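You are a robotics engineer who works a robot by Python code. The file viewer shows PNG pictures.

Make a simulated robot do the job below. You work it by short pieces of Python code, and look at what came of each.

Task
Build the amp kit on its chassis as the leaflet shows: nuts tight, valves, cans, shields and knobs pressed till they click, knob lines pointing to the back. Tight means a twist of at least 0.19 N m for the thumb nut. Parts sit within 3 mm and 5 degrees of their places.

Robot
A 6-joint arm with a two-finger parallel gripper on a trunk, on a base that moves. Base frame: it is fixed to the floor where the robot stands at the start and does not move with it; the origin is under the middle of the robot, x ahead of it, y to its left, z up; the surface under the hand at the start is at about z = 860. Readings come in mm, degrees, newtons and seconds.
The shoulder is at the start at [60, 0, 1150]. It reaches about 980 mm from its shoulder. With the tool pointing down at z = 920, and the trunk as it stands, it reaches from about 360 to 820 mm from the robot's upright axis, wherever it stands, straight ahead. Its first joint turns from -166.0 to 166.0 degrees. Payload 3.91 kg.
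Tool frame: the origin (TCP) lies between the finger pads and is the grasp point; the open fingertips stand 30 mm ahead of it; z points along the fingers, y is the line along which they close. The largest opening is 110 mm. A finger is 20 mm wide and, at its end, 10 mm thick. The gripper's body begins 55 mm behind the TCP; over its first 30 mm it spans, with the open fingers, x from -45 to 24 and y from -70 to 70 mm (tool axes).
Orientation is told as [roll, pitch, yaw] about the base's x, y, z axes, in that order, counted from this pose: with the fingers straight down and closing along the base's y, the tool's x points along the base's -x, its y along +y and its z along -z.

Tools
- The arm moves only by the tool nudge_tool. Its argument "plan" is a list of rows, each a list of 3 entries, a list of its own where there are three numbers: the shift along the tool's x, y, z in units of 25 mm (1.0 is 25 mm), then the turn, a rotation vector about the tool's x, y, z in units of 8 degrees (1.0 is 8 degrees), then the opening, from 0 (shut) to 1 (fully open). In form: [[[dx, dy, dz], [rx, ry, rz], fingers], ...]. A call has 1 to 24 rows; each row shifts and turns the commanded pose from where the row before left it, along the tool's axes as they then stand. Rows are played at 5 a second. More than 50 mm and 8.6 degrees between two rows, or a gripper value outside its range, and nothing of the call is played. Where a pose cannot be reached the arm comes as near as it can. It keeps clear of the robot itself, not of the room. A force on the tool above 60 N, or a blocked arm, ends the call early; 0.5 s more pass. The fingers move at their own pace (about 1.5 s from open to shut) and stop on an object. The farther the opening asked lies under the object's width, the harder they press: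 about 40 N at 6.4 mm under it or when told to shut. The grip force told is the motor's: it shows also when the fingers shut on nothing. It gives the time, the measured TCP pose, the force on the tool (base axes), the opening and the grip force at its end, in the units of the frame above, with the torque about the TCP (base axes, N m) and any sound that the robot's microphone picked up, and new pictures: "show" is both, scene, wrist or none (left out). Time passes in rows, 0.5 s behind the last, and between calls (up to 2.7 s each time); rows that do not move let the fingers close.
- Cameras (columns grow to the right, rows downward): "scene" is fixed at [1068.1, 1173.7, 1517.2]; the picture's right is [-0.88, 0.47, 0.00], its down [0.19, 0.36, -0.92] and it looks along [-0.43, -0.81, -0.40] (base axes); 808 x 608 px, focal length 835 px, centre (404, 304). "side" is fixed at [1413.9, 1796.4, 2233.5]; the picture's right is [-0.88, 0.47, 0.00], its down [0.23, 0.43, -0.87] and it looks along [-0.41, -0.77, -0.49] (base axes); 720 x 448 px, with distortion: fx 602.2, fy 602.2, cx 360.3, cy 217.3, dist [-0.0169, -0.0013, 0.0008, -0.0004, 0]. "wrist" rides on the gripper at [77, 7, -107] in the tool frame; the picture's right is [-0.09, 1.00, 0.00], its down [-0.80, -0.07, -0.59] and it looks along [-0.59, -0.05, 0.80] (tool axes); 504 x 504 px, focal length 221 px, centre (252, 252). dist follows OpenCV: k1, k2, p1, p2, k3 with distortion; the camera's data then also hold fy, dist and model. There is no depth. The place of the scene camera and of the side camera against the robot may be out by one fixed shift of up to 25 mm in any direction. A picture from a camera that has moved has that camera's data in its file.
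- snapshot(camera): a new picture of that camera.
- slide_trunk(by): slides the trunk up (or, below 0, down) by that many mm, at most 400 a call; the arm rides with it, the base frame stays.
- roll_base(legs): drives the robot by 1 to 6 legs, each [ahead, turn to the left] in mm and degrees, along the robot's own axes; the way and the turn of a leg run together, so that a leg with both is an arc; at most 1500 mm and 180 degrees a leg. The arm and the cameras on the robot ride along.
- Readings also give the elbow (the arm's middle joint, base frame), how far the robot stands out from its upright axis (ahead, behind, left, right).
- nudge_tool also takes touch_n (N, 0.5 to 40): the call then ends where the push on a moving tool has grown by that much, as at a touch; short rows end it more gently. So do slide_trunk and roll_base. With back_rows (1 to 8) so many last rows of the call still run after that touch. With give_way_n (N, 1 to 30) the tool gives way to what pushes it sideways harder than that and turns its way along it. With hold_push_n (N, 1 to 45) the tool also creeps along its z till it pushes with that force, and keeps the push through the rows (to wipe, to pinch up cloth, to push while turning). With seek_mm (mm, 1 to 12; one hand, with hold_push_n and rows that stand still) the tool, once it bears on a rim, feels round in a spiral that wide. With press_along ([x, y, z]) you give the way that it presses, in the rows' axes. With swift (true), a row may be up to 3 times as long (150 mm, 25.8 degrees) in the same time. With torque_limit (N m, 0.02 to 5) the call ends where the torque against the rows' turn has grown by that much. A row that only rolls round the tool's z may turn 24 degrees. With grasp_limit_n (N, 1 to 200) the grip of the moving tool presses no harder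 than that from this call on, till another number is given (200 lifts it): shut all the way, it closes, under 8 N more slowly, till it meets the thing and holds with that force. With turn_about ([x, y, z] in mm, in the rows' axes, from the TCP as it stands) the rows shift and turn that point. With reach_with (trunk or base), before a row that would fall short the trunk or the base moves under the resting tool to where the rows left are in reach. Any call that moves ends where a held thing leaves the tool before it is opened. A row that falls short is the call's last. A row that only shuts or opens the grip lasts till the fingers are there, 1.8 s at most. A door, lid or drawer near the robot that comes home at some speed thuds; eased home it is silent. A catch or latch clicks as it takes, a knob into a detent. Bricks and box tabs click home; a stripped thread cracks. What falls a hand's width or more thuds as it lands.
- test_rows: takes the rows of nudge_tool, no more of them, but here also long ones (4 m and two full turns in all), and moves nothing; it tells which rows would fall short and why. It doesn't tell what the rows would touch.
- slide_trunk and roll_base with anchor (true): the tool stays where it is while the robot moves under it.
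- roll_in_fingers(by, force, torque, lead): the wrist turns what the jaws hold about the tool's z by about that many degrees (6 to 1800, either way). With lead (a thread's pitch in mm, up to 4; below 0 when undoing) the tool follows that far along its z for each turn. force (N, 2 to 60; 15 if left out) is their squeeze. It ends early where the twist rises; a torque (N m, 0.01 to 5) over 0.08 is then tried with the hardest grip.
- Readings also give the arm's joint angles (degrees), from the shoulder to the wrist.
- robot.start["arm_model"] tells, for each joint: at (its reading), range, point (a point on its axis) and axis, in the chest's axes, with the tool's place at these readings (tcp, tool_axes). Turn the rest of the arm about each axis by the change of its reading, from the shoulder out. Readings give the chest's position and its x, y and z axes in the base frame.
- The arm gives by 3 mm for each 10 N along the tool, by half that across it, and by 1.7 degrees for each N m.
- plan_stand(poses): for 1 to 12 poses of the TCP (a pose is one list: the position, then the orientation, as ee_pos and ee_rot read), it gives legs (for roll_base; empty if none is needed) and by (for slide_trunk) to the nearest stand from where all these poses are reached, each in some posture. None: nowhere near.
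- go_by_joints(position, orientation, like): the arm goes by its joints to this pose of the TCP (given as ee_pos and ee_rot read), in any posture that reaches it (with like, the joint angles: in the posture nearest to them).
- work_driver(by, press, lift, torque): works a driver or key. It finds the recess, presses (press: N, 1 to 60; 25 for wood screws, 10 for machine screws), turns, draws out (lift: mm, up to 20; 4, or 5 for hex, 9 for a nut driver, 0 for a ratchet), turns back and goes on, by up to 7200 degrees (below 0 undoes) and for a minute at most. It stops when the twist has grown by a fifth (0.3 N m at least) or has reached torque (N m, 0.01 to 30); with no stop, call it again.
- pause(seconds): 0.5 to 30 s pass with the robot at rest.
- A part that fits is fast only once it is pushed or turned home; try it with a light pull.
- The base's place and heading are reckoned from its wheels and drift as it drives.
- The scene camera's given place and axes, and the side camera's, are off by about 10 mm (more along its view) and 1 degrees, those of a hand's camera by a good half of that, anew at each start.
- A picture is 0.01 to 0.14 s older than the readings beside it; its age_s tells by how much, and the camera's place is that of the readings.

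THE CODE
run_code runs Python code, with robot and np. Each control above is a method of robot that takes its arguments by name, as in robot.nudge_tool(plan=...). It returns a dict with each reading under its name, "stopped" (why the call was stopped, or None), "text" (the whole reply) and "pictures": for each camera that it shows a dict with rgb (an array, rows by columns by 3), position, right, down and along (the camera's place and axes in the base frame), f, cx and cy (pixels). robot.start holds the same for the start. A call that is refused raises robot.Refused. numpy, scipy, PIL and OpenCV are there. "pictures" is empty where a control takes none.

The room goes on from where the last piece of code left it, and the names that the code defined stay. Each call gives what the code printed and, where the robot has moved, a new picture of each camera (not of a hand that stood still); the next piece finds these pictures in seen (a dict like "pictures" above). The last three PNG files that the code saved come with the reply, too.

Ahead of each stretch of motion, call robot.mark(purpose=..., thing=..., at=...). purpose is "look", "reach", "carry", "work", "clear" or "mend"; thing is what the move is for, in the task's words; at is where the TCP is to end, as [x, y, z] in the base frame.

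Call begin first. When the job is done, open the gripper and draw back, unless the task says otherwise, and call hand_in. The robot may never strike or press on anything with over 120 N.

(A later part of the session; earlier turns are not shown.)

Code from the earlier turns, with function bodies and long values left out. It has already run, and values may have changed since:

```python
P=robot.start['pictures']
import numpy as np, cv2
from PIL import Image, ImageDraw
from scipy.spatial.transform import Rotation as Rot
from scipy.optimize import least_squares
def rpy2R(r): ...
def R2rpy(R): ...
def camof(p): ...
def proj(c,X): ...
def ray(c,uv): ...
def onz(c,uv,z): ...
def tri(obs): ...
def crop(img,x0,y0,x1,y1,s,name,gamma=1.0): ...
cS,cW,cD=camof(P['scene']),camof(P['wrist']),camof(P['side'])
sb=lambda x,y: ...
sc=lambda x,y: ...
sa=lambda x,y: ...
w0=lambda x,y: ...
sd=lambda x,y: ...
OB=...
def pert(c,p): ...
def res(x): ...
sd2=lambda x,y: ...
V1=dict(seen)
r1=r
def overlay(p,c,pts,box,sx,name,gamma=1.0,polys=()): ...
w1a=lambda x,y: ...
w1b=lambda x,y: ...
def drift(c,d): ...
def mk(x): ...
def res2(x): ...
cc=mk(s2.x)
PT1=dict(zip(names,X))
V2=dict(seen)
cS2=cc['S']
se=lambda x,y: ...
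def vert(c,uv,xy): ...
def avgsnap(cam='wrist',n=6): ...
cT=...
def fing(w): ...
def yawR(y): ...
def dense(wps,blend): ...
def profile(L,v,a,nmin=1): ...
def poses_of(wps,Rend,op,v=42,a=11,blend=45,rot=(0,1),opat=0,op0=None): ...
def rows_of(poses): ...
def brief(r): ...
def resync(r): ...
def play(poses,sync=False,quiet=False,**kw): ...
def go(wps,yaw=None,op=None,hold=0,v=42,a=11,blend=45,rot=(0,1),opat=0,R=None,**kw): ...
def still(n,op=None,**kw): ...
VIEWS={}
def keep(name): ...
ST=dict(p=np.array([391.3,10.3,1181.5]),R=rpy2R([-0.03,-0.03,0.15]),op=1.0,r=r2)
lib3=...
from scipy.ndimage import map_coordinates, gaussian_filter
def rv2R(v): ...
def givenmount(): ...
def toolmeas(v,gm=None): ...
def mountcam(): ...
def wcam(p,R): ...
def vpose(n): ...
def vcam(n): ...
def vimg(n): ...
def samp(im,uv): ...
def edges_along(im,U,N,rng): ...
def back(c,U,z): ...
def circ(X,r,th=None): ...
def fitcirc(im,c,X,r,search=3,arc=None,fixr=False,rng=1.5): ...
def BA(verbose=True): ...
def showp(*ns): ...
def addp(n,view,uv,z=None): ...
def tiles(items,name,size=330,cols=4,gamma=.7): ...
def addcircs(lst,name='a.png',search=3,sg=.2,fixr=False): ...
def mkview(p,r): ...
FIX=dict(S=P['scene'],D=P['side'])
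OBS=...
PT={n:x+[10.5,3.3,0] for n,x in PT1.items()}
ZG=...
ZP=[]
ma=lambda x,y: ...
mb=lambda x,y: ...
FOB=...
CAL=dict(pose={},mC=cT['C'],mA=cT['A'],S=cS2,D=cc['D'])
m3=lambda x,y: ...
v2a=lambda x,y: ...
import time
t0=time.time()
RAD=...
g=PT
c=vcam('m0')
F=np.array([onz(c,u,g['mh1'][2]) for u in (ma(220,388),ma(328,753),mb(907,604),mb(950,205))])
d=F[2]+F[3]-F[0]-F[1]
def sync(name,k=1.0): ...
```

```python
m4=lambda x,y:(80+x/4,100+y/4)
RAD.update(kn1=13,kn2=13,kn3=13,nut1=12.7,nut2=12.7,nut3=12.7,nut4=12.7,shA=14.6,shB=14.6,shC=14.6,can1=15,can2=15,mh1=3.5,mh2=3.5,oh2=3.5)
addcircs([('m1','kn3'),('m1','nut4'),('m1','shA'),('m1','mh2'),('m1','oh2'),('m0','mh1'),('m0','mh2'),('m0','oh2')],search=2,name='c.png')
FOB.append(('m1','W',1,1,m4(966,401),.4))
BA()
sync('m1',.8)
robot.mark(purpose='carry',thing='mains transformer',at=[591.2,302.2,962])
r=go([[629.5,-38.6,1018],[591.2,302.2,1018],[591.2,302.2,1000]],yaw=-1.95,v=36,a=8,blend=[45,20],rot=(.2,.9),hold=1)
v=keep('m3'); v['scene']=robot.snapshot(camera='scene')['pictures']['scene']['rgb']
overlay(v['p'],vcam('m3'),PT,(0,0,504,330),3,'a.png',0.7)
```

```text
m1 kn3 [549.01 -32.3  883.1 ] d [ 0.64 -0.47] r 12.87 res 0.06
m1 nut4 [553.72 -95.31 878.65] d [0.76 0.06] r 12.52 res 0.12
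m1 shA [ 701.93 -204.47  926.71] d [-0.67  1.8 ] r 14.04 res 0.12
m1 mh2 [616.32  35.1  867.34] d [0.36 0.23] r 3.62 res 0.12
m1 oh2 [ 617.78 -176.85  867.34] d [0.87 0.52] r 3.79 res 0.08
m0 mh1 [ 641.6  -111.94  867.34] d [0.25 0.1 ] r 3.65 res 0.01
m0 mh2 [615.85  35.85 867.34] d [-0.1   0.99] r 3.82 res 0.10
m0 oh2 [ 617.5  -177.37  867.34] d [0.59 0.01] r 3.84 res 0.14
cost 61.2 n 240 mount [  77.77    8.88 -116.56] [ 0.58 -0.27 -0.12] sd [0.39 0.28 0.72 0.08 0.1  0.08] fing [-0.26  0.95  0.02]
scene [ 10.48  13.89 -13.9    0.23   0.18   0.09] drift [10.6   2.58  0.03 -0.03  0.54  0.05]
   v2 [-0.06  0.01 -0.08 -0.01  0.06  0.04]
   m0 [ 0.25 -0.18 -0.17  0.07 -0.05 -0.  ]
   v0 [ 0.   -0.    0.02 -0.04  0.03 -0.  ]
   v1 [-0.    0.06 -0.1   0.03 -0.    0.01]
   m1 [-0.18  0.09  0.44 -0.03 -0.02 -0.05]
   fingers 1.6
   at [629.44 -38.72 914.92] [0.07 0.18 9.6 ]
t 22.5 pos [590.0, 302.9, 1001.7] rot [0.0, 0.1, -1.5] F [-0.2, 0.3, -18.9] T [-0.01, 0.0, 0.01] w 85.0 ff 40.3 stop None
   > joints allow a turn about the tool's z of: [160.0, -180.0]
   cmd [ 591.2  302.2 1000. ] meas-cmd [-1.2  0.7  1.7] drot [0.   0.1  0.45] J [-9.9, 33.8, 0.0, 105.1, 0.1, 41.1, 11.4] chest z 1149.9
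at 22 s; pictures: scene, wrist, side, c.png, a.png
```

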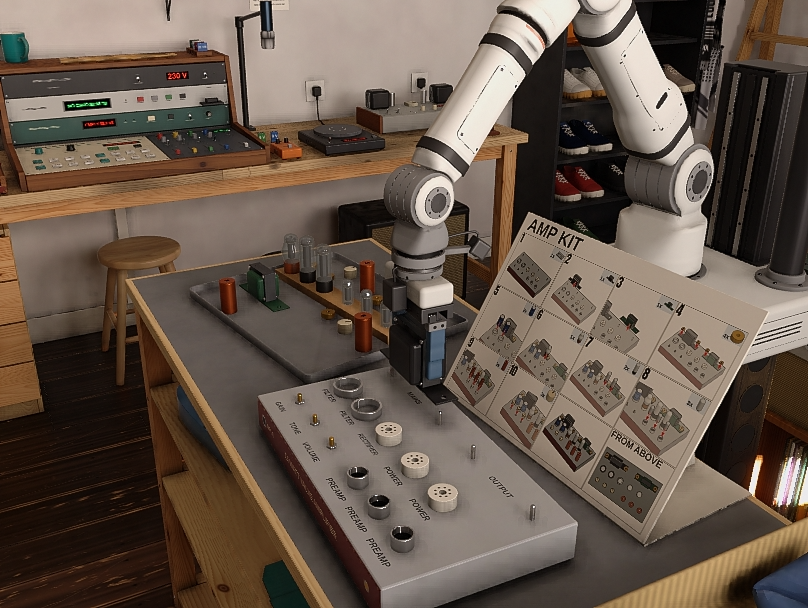

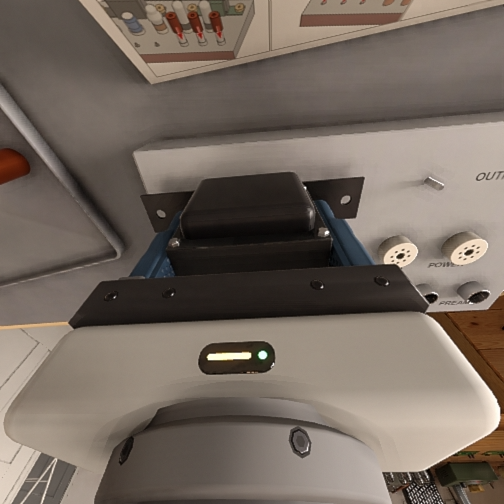

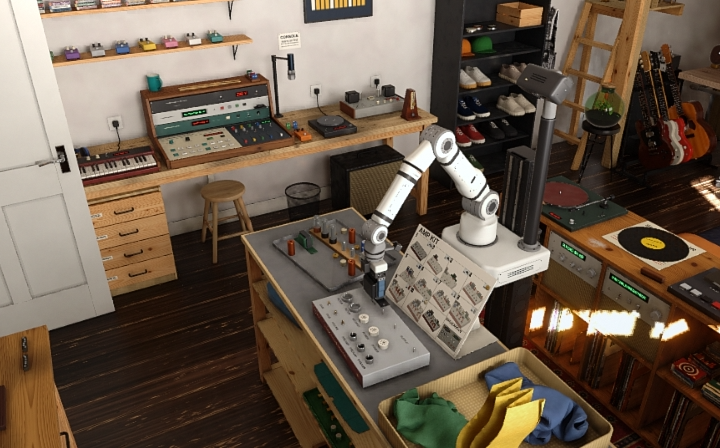

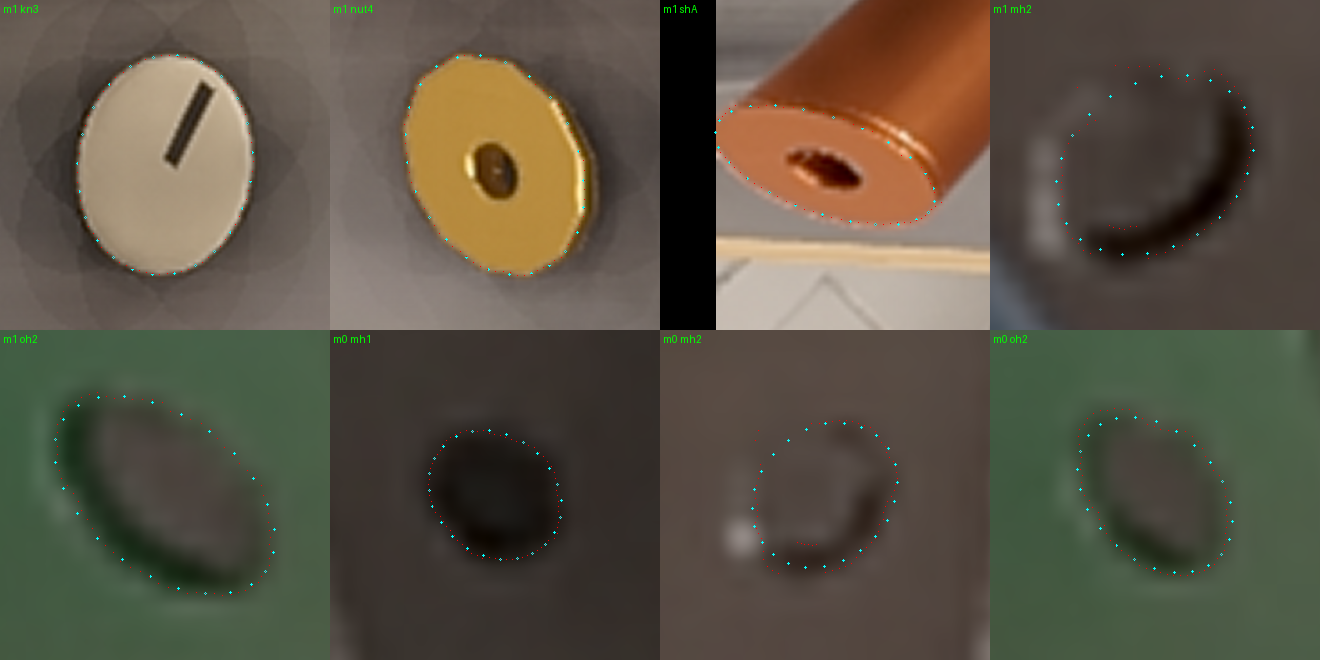

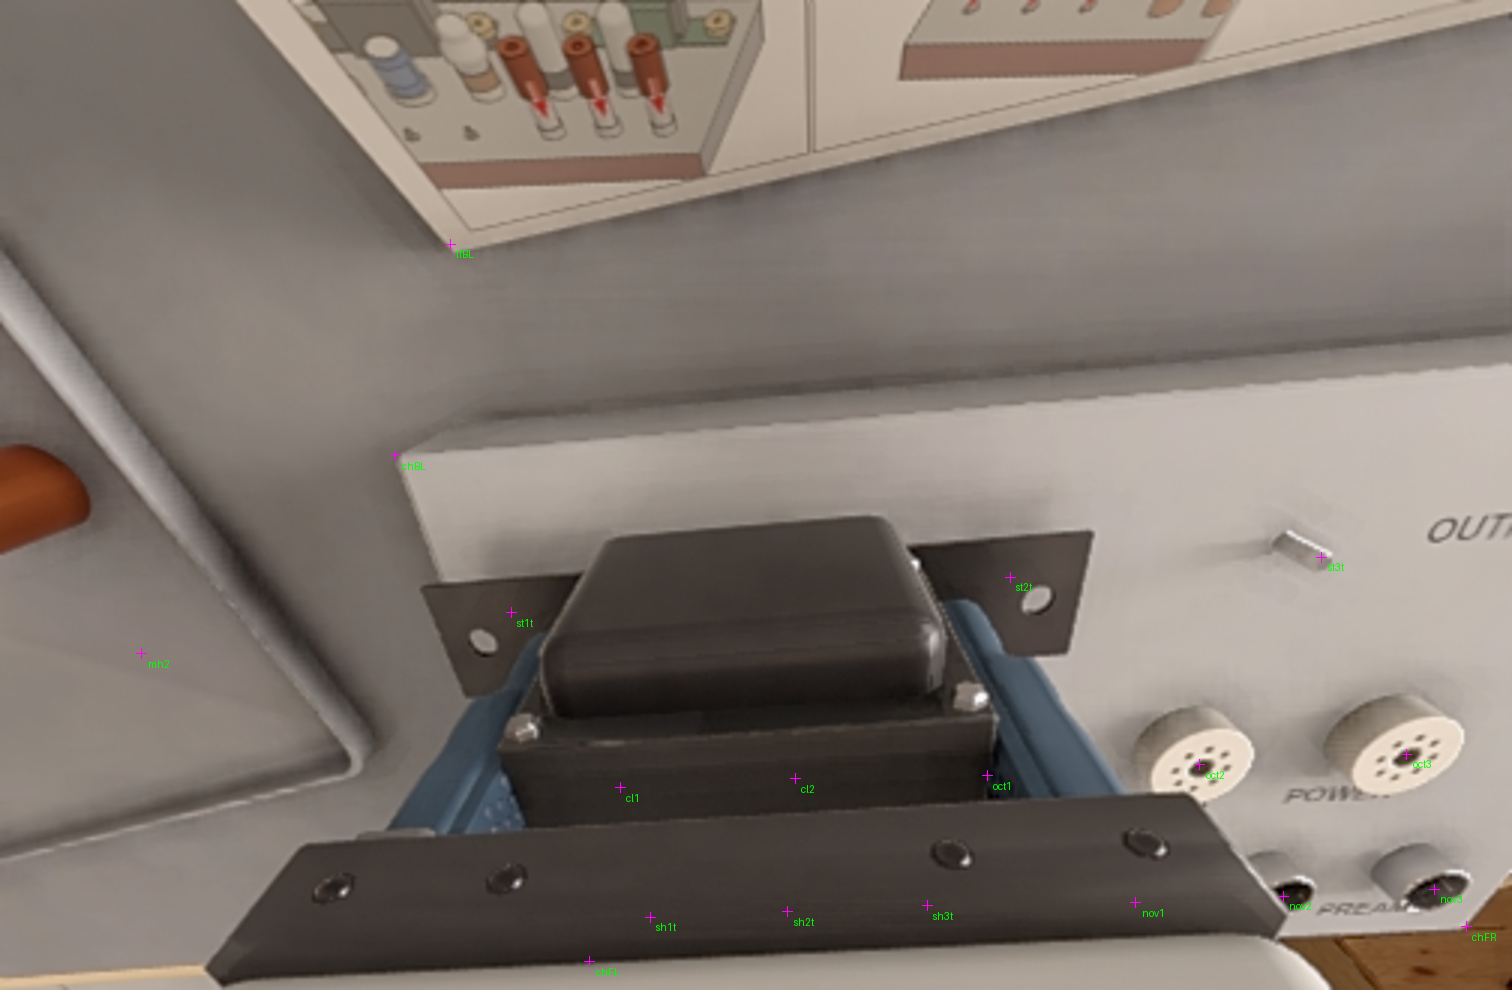

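```python
v=VIEWS['m3']
crop(v['rgb'],364,150,504,320,9,'a.png',1.0)
SA=avgsnap('scene',6); v['sceneavg']=SA
crop(SA['rgb'],375,340,495,470,11,'b.png',0.7)
crop(v['rgb'],120,130,220,240,12,'c.png',0.8)
```

```text
at 22 s; pictures: a.png, b.png, c.png
```

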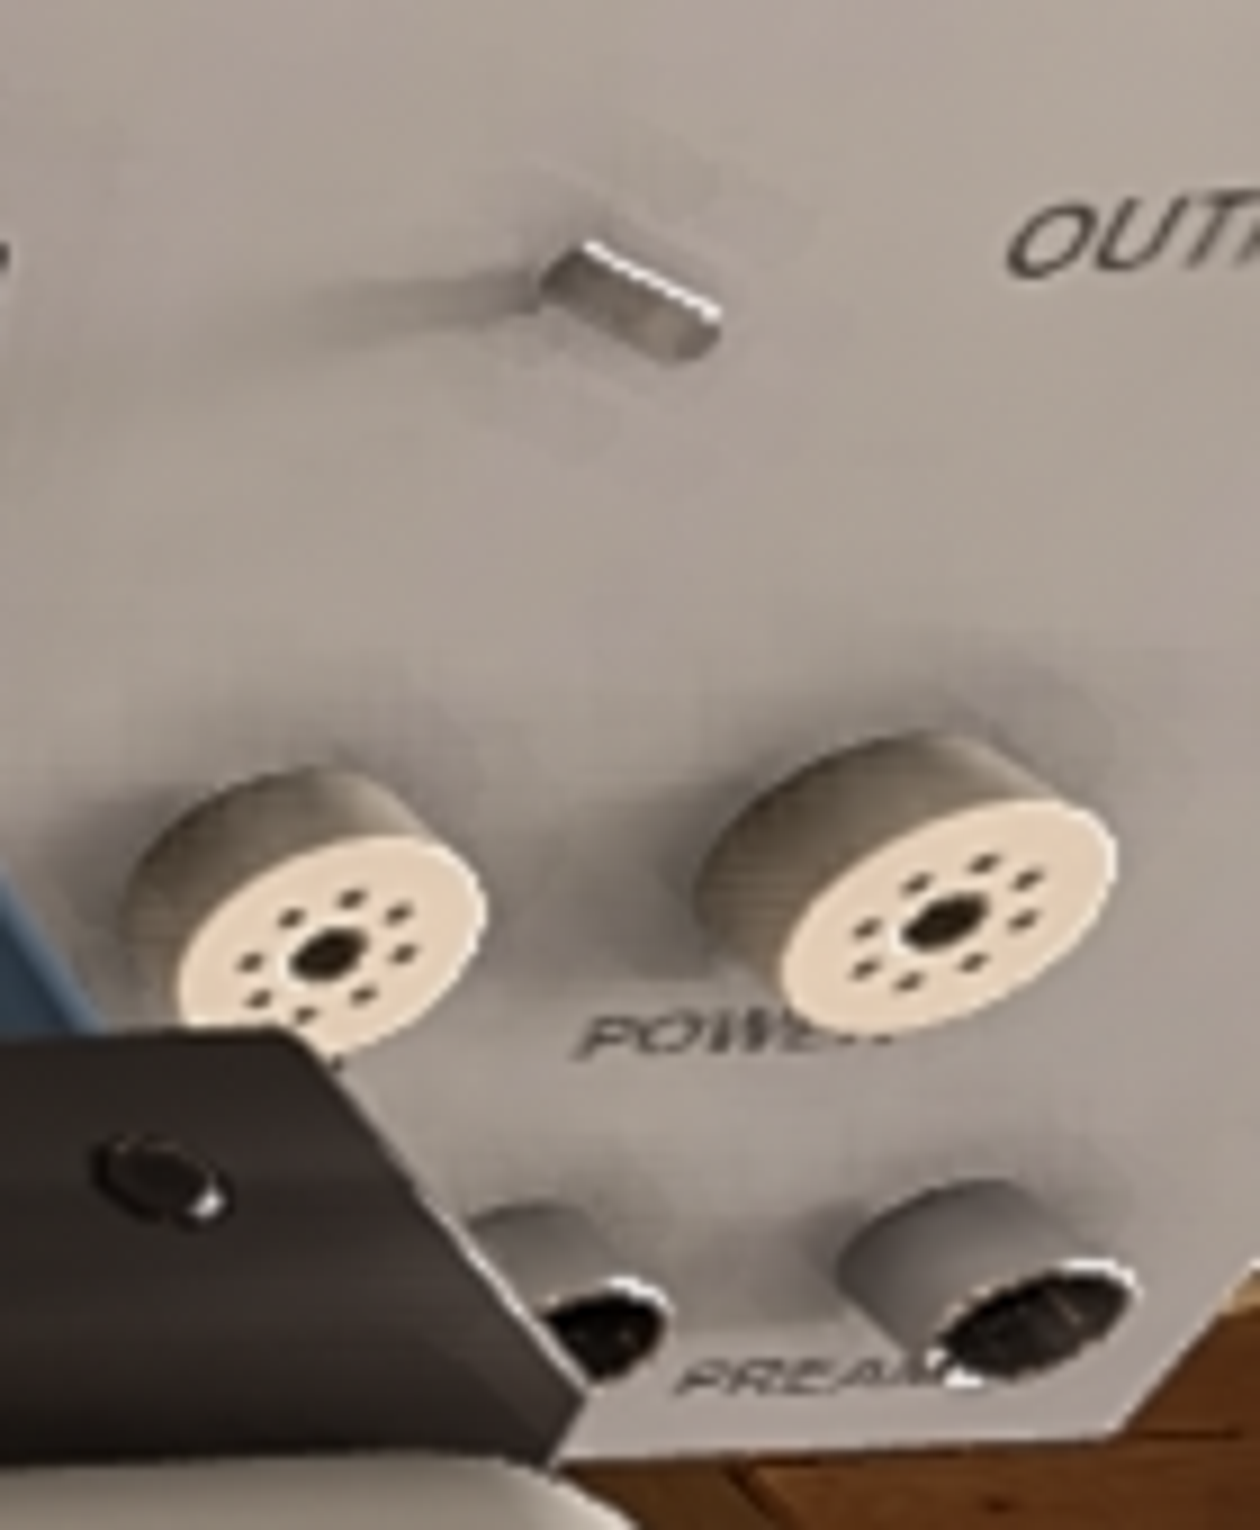

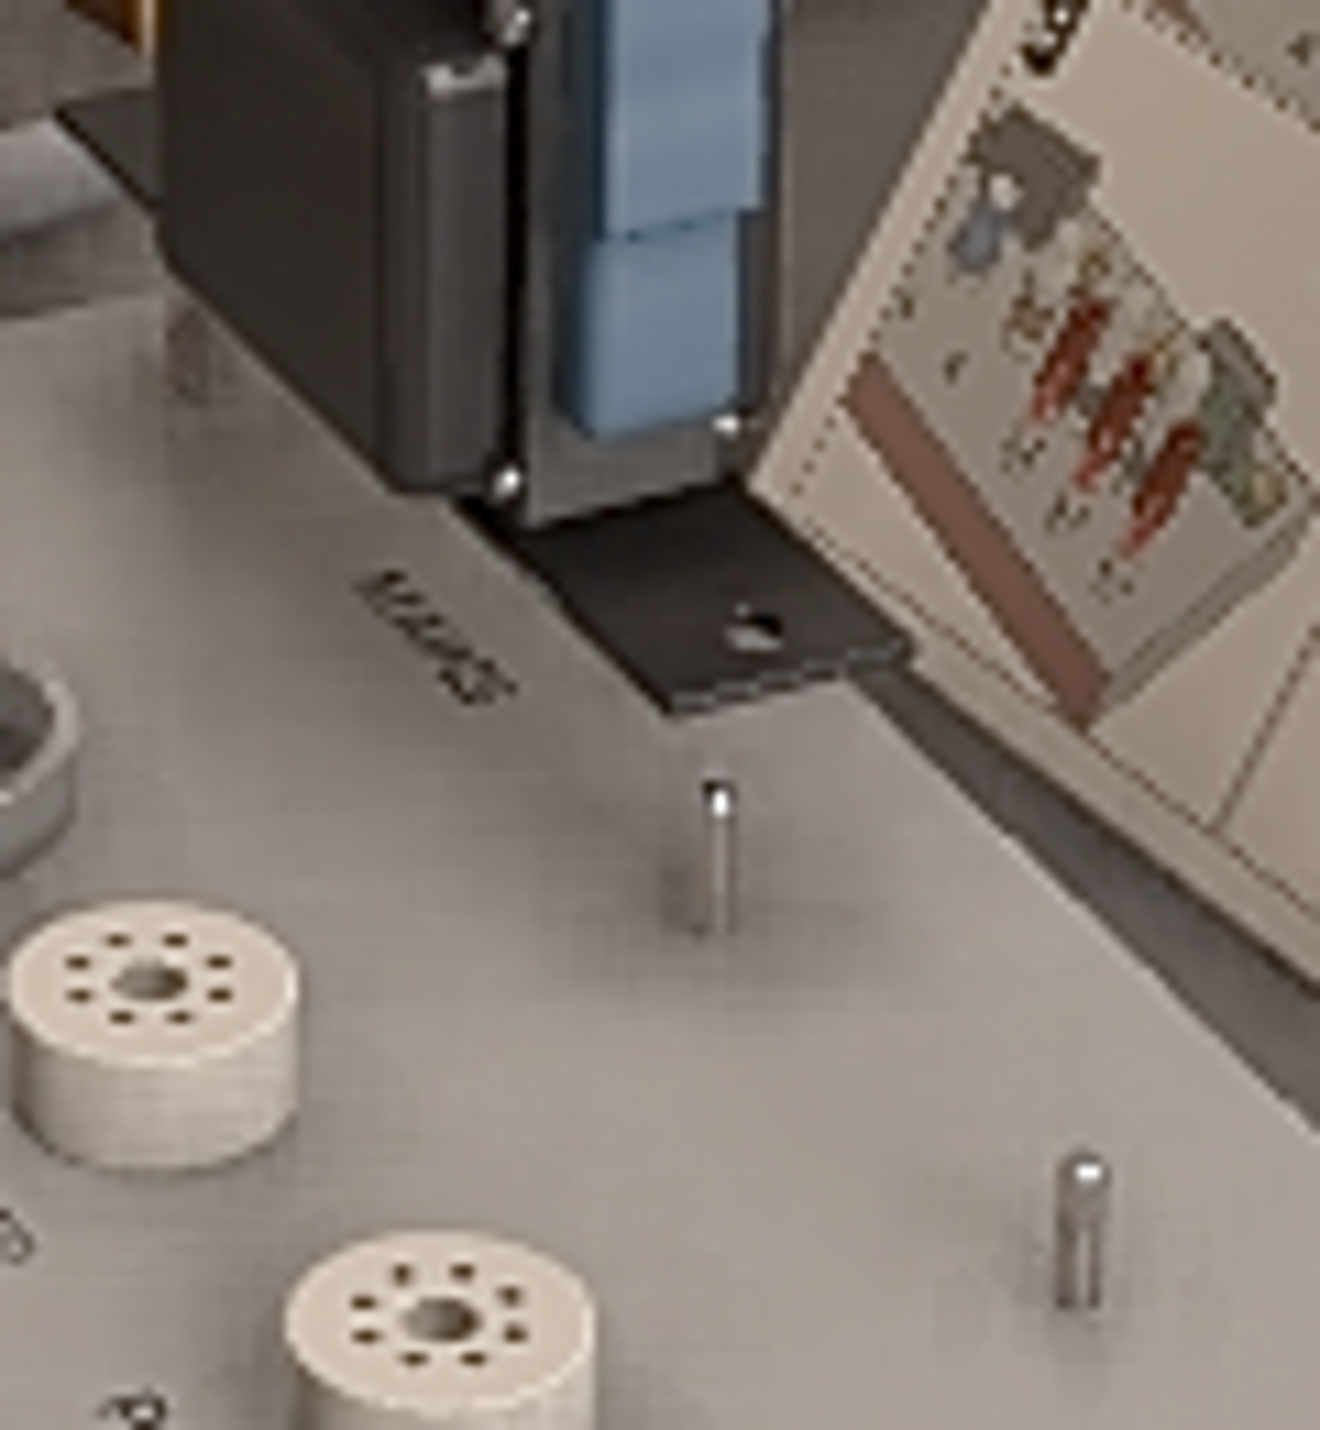

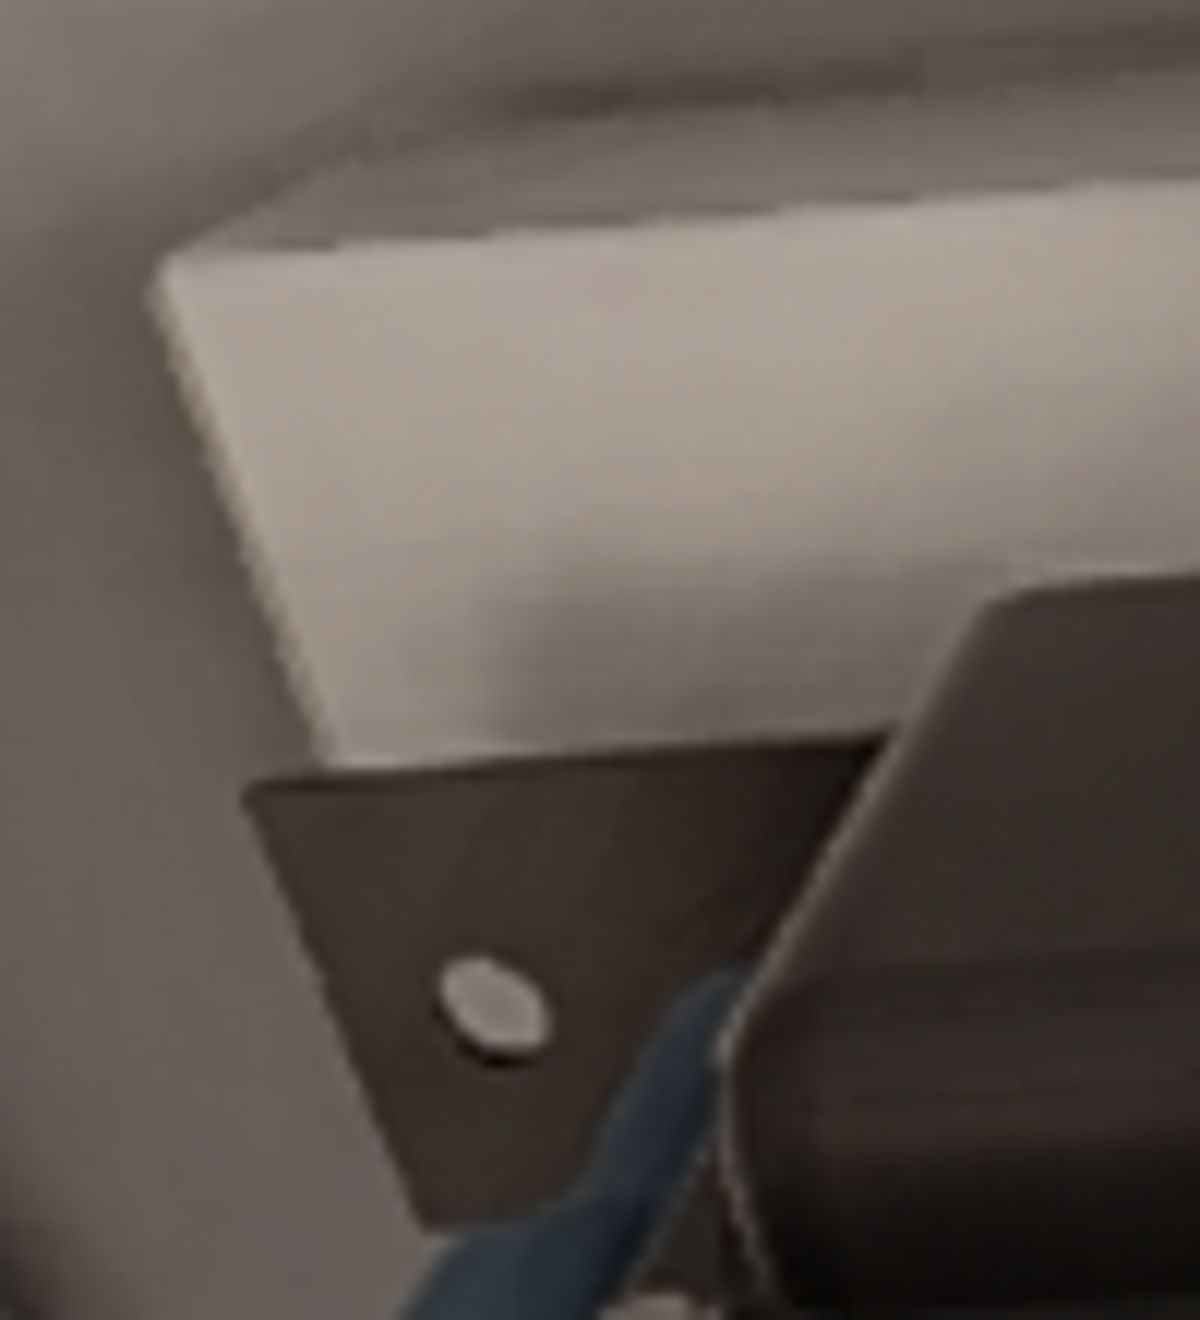

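```python
lib3=open('lib3.py').read()
lib3=lib3.replace("        for n,z,sg in ZP:","""        if VG:
            a,b=X[pn.index('st1t')],X[pn.index('st4t')]; eu=(b-a)[:2]/np.linalg.norm((b-a)[:2]); ev=np.array([eu[1],-eu[0]])
            for g,sg in VG: q=X[[pn.index(n) for n in g],:2]@ev; out.append((q-q.mean())/sg)
            for g,sg in UG: q=X[[pn.index(n) for n in g],:2]@eu; out.append((q-q.mean())/sg)
        for a_,b_,d_,sg in DG: out.append([(np.linalg.norm((X[pn.index(a_)]-X[pn.index(b_)])[:2])-d_)/sg])
        for a_,b_ in SAME: out.append((X[pn.index(a_),:2]-X[pn.index(b_),:2])/.05)
        for n,z,sg in ZP:""")
open('lib3.py','w').write(lib3); exec(lib3)
VG=[(['st1t','st2t','st3t','st4t'],.05),(['cl1','cl2','oct1','oct2','oct3'],.15),(['sh1t','sh2t','sh3t'],.1),(['nov1','nov2','nov3'],.1),(['chBL','chBR'],.5),(['chFL','chFR'],.5)]
UG=[(['chBL','chFL'],.5),(['chBR','chFR'],.5)]
DG=[]; SAME=[]
FIX['S']=dict(P['scene']); FIX['S']['f32']=np.mean([P['scene']['rgb'],V1['scene']['rgb'],V2['scene']['rgb']],0).astype(np.float32); FIX['S']['rgb']=FIX['S']['f32'].round().astype(np.uint8)
a9=lambda x,y:(364+x/9,150+y/9); s11=lambda x,y:(375+x/11,340+y/11); c12=lambda x,y:(120+x/12,130+y/12)
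for n,uv in dict(st3t=a9(684,335),oct2=a9(329,955),oct3=a9(946,920),nov3=a9(1035,1322)).items(): addp(n,'m3',uv+(.3,))
addp('chBL','m3',c12(152,258)+(.8,)); addp('chFR','m3',a9(1120,1440)+(.8,))
OBS['st2t']['S']=s11(718,797)+(.25,); OBS['st3t']['S']=s11(1083,1168)+(.25,)
BA()
RAD.update(oct1=17,oct2=17,oct3=17,nov1=11,nov2=11,nov3=11,cl1=18,cl2=18)
addcircs([('S',n) for n in('oct1','oct2','oct3','can1','can2','kn3','shA','shC')]+[('m3','oct3'),('m3','oct2',[(30,270)]),('v2','oct1'),('v2','oct2'),('v2','oct3'),('v1','oct2'),('v1','oct3')],search=2.5)
crop(VIEWS['m3']['rgb'],290,160,380,240,13,'b.png',0.8)
crop(FIX['S']['rgb'],370,350,560,540,8,'c.png',0.9)
```

```text
cost 69.9 n 275 mount [  77.83    8.99 -116.53] [ 0.58 -0.29 -0.07] sd [0.38 0.27 0.7  0.07 0.09 0.07] fing [-0.26  0.95  0.02]
scene [ 11.32  13.01 -14.85   0.18   0.14   0.02] drift [10.53  2.8   0.02  0.01  0.6   0.05]
   v2 [-0.03  0.08 -0.11  0.    0.05  0.04]
   m0 [ 0.3  -0.23 -0.13  0.07 -0.06 -0.01]
   v0 [ 0.   -0.   -0.   -0.04  0.03 -0.  ]
   v1 [ 0.    0.06 -0.08  0.05 -0.01  0.01]
   m1 [-0.08  0.04  0.51 -0.03 -0.02 -0.05]
   m3 [-0.16  0.02 -0.02 -0.02  0.03 -0.01]
   fingers 1.6
S oct1 [671.24 378.73 929.02] d [-0.11  0.11] r 17.15 res 0.24
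S oct2 [674.   453.68 929.02] d [-0.25  0.58] r 17.06 res 0.18
S oct3 [676.63 523.68 929.  ] d [-0.25  0.75] r 17.01 res 0.17
S can1 [433.3  -57.02 926.9 ] d [0.1  0.37] r 14.72 res 0.38
S can2 [428.39  36.28 926.88] d [0.62 0.98] r 14.94 res 0.40
S kn3 [549.02 -31.12 883.02] d [0.35 0.84] r 12.79 res 0.38
S shA [ 704.18 -205.97  926.61] d [0.88 0.99] r 14.10 res 0.42
S shC [550.01  45.86 926.62] d [1.65 1.66] r 14.12 res 0.41
m3 oct3 [677.05 523.   929.  ] d [0.17 0.07] r 16.99 res 0.14
m3 oct2 [674.53 453.25 929.02] d [0.28 0.15] r 17.00 res 0.12
v2 oct1 [671.83 377.66 929.02] d [ 0.49 -0.96] r 17.17 res 0.26
v2 oct2 [674.41 452.4  929.02] d [ 0.16 -0.7 ] r 17.15 res 0.25
v2 oct3 [676.78 522.6  929.  ] d [-0.1  -0.32] r 17.37 res 0.34
v1 oct2 [675.06 453.73 929.02] d [0.81 0.63] r 17.16 res 0.30
v1 oct3 [677.65 523.55 929.  ] d [0.77 0.63] r 17.11 res 0.25
at 22 s; pictures: a.png, b.png, c.png
```

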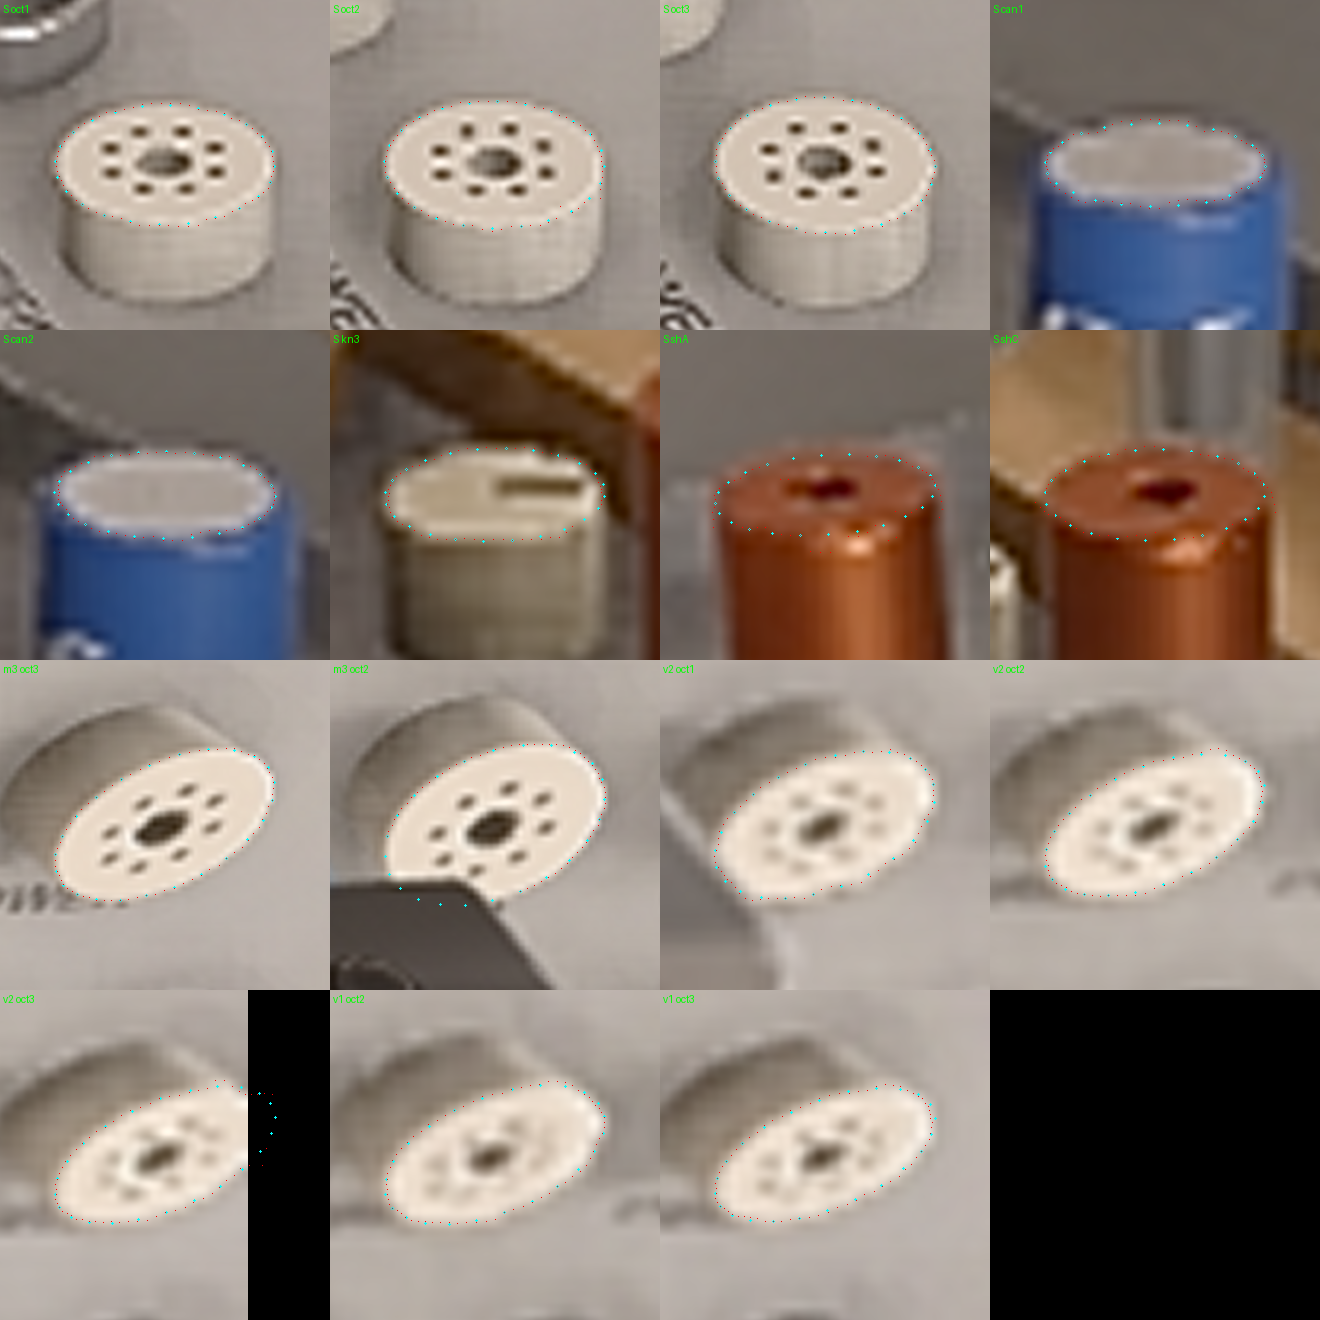

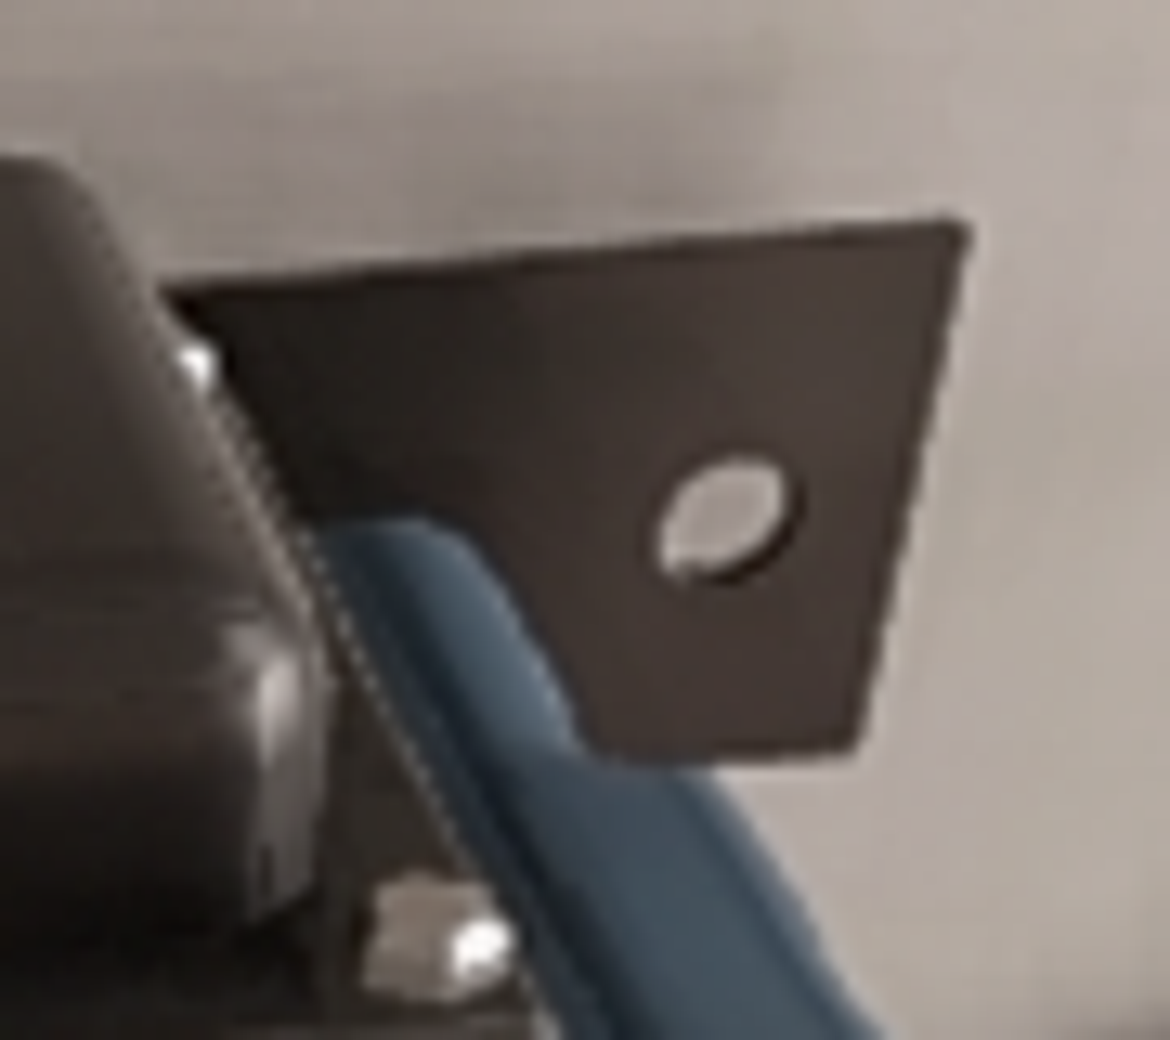

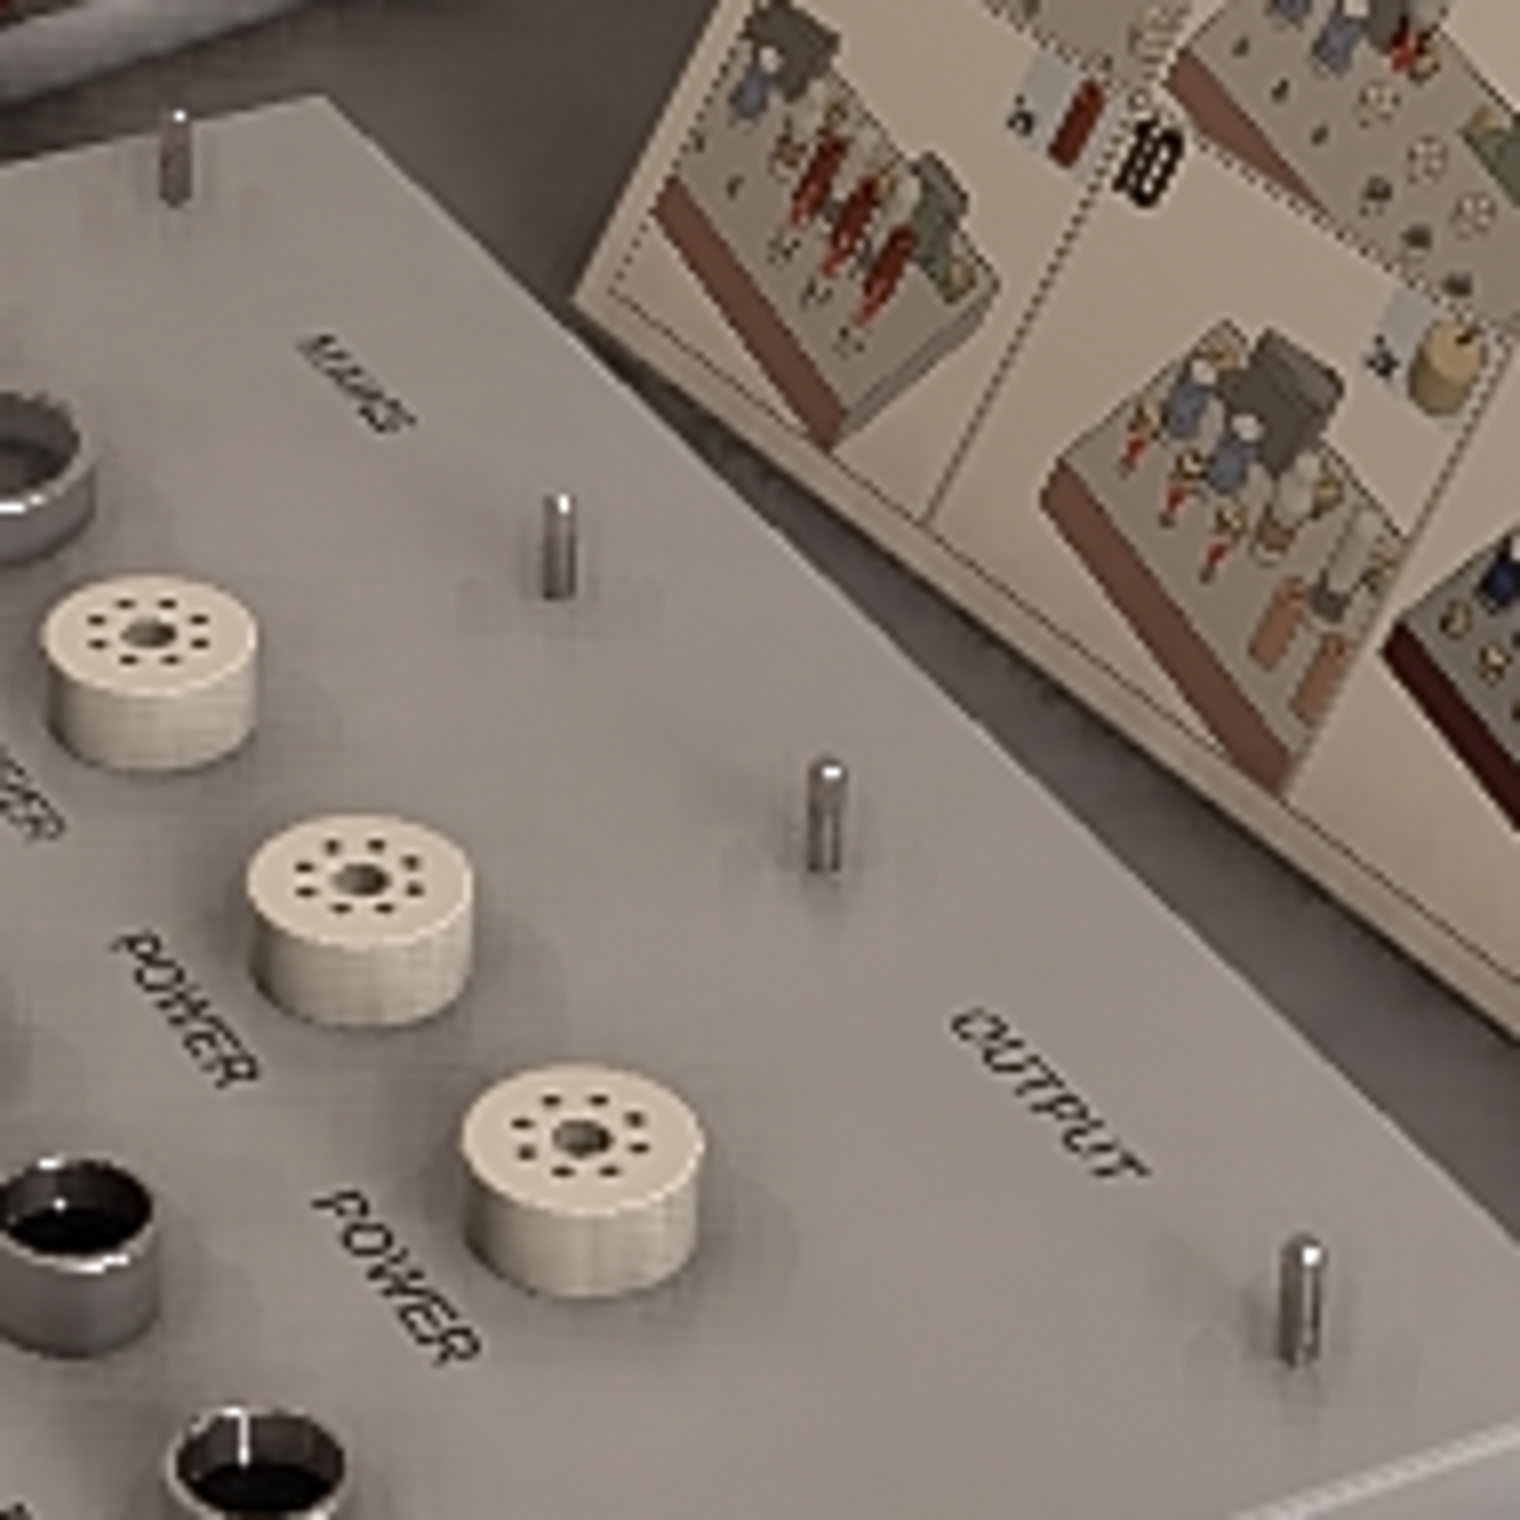

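```python
s8=lambda x,y:(370+x/8,350+y/8); b13=lambda x,y:(290+x/13,160+y/13)
for n,u in dict(st1t=(177,125),st2t=(561,510),st3t=(828,775),st4t=(1305,1254)).items(): OBS[n]['S']=s8(*u)+(.25,)
OBS['st3t']['m3']=a9(684,332)+(.25,)
for n in('shA','shC'): OBS[n]['S']=OB[n]['S']+(.35,)
for n,u in dict(st1=(176,198),st2=(559,593),st3=(824,865),st4=(1299,1357)).items(): addp(n+'b','S',s8(*u)+(.35,),913.7); SAME.append((n+'b',n+'t'))
addp('st3b','m3',a9(568,275)+(.4,)); ZG[0]+=['st1b','st2b','st3b','st4b']
for n,a,b in [('hh2',b13(731,522),s11(755,628)),('hc1',b13(968,232),s11(912,645)),('hc2',b13(857,752),s11(668,700)),('hc3',c12(425,1235),s11(52,108)),('hh1',c12(492,1012),None),('hc4',c12(245,797),None)]:
    addp(n,'m3',a+(.25,),954)
    if b: addp(n,'S',b+(.35,))
ZG.append(['hh1','hh2','hc1','hc2','hc3','hc4'])
DG+=[('st1t','st2t',148,.3),('hh1','hh2',148,.3)]
BA()
showp('hh1','hh2','st1t','st2t','st3t','st4t','st1b','hc1','hc2','hc3','hc4','oct1','oct2','oct3','mh1','mh2')
def ang(a,b): d=np.array(b)-a; return np.degrees(np.arctan2(-d[0],d[1]))
g=PT; print('stud yaw',ang(g['st1t'],g['st4t']),'held',ang(g['hh1'],g['hh2']),ang(g['hc4'],g['hc1']),ang(g['hc3'],g['hc2']))
p,R=vpose('m3'); print(p,R2rpy(R),R.T@(g['hh1']-p),R.T@(g['hh2']-p))
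p,R=vpose('m1'); print(p,R2rpy(R),R.T@(g['mh1']-p),R.T@(g['mh2']-p))
```

```text
cost 84.0 n 301 mount [  77.72    8.87 -116.25] [ 0.56 -0.3  -0.1 ] sd [0.36 0.25 0.68 0.07 0.09 0.07] fing [-0.28  0.85  0.02]
scene [ 11.33  11.22 -13.58   0.24   0.13   0.  ] drift [10.82  3.06 -0.01  0.22  0.67  0.05]
   v2 [-0.06  0.04  0.    0.    0.04  0.06]
   m0 [ 0.27 -0.19 -0.01  0.08 -0.05 -0.02]
   v0 [ 0.    0.   -0.01 -0.03  0.02 -0.  ]
   v1 [ 0.02  0.07 -0.2   0.02 -0.   -0.  ]
   m1 [-0.12  0.13  0.74 -0.04 -0.03 -0.06]
   m3 [-0.09 -0.07 -0.21 -0.    0.02  0.01]
   big sh1t m0 [0.12 0.99]
   fingers 1.5
hh1 [587.26 228.67 954.4 ] sd [0.47 0.4  0.74] ['m3']
hh2 [591.02 376.82 954.41] sd [0.52 0.39 0.74] ['m3', 'S']
st1t [589.94 229.25 931.24] sd [0.46 0.57 0.77] ['S', 'v0', 'D']
st2t [595.37 377.2  931.24] sd [0.52 0.56 0.77] ['S', 'D', 'v1']
st3t [598.53 463.27 931.28] sd [0.59 0.54 0.76] ['S', 'D', 'v1', 'm3']
st4t [603.29 593.01 931.28] sd [0.74 0.76 0.77] ['S', 'D']
st1b [589.94 229.25 914.33] sd [0.46 0.57 0.79] ['S']
hc1 [574.98 387.72 954.36] sd [0.51 0.43 0.74] ['m3', 'S']
hc2 [607.74 386.86 954.4 ] sd [0.54 0.43 0.74] ['m3', 'S']
hc3 [604.01 217.33 954.39] sd [0.46 0.44 0.74] ['m3', 'S']
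hc4 [570.65 218.11 954.39] sd [0.46 0.45 0.74] ['m3']
oct1 [671.18 377.74 929.36] sd [0.58 0.58 0.77] ['S', 'D', 'v2']
oct2 [673.95 452.64 929.39] sd [0.63 0.53 0.77] ['S', 'D', 'v1', 'm3', 'v2']
oct3 [676.5  522.37 929.35] sd [0.7  0.65 0.77] ['S', 'D', 'v1', 'm3', 'v2']
mh1 [ 641.96 -112.04  867.66] sd [0.5  0.4  0.82] ['v0', 'v1', 'm0', 'v2']
mh2 [616.46  35.56 867.66] sd [0.42 0.37 0.81] ['S', 'v1', 'm0', 'v2', 'm1']
stud yaw -2.102896127354862 held -1.454796360446856 -1.4633091798665638 -1.2623567809425922
[ 590.22  302.64 1000.68] [-0.04  0.12 -1.49] [  0.93 -73.99  46.33] [ 1.03 74.21 46.22]
[629.6  -38.69 915.33] [0.08 0.23 9.55] [ -0.2  -74.45  47.57] [ 0.44 75.34 47.77]
at 22 s; pictures: none, as the robot has not moved
```

```python
sync('m3')
tgt=ST['p']+[3.5,0.5,-17]
r=go([tgt],yaw=-2.14,v=6,a=4,hold=1)
v=keep('m4'); print(toolmeas(v)[0],R2rpy(toolmeas(v)[1]))
SA=avgsnap('scene',6); v['sceneavg']=SA
def pair(items,name):
    ims=[]
    for img,box,s,gm in items:
        x0,y0,x1,y1=box; a=(255*(img[y0:y1,x0:x1]/255.)**gm).astype(np.uint8); ims.append(Image.fromarray(a).resize(((x1-x0)*s,(y1-y0)*s),Image.BICUBIC))
    out=Image.new('RGB',(sum(i.width for i in ims),max(i.height for i in ims))); x=0
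    for i in ims: out.paste(i,(x,0)); x+=i.width
    out.save(name)
pair([(v['rgb'],(140,190,185,235),14,.7),(v['rgb'],(322,177,367,222),14,.7)],'a.png')
crop(SA['rgb'],375,340,495,470,11,'b.png',0.7)
crop(v['rgb'],364,150,504,320,7,'c.png',1.0)
```

```text
at [ 590.22  302.64 1000.68] [-0.04  0.12 -1.49]
t 23.8 pos [593.7, 301.3, 985.0] rot [0.2, -0.4, -2.4] F [0.6, -0.6, -19.2] T [-0.03, -0.01, 0.0] w 85.0 ff 40.5 stop None
   > joints allow a turn about the tool's z of: [160.0, -180.0]
   cmd [593.72 303.14 983.68] meas-cmd [-0.02 -1.84  1.32] drot [ 0.2  -0.4  -0.26] J [-9.8, 35.7, 0.0, 105.1, 0.2, 38.8, 12.3] chest z 1149.9
[594.36 301.93 984.88] [ 0.24 -0.39 -2.44]
at 24 s; pictures: scene, wrist, side, a.png, b.png, c.png
```

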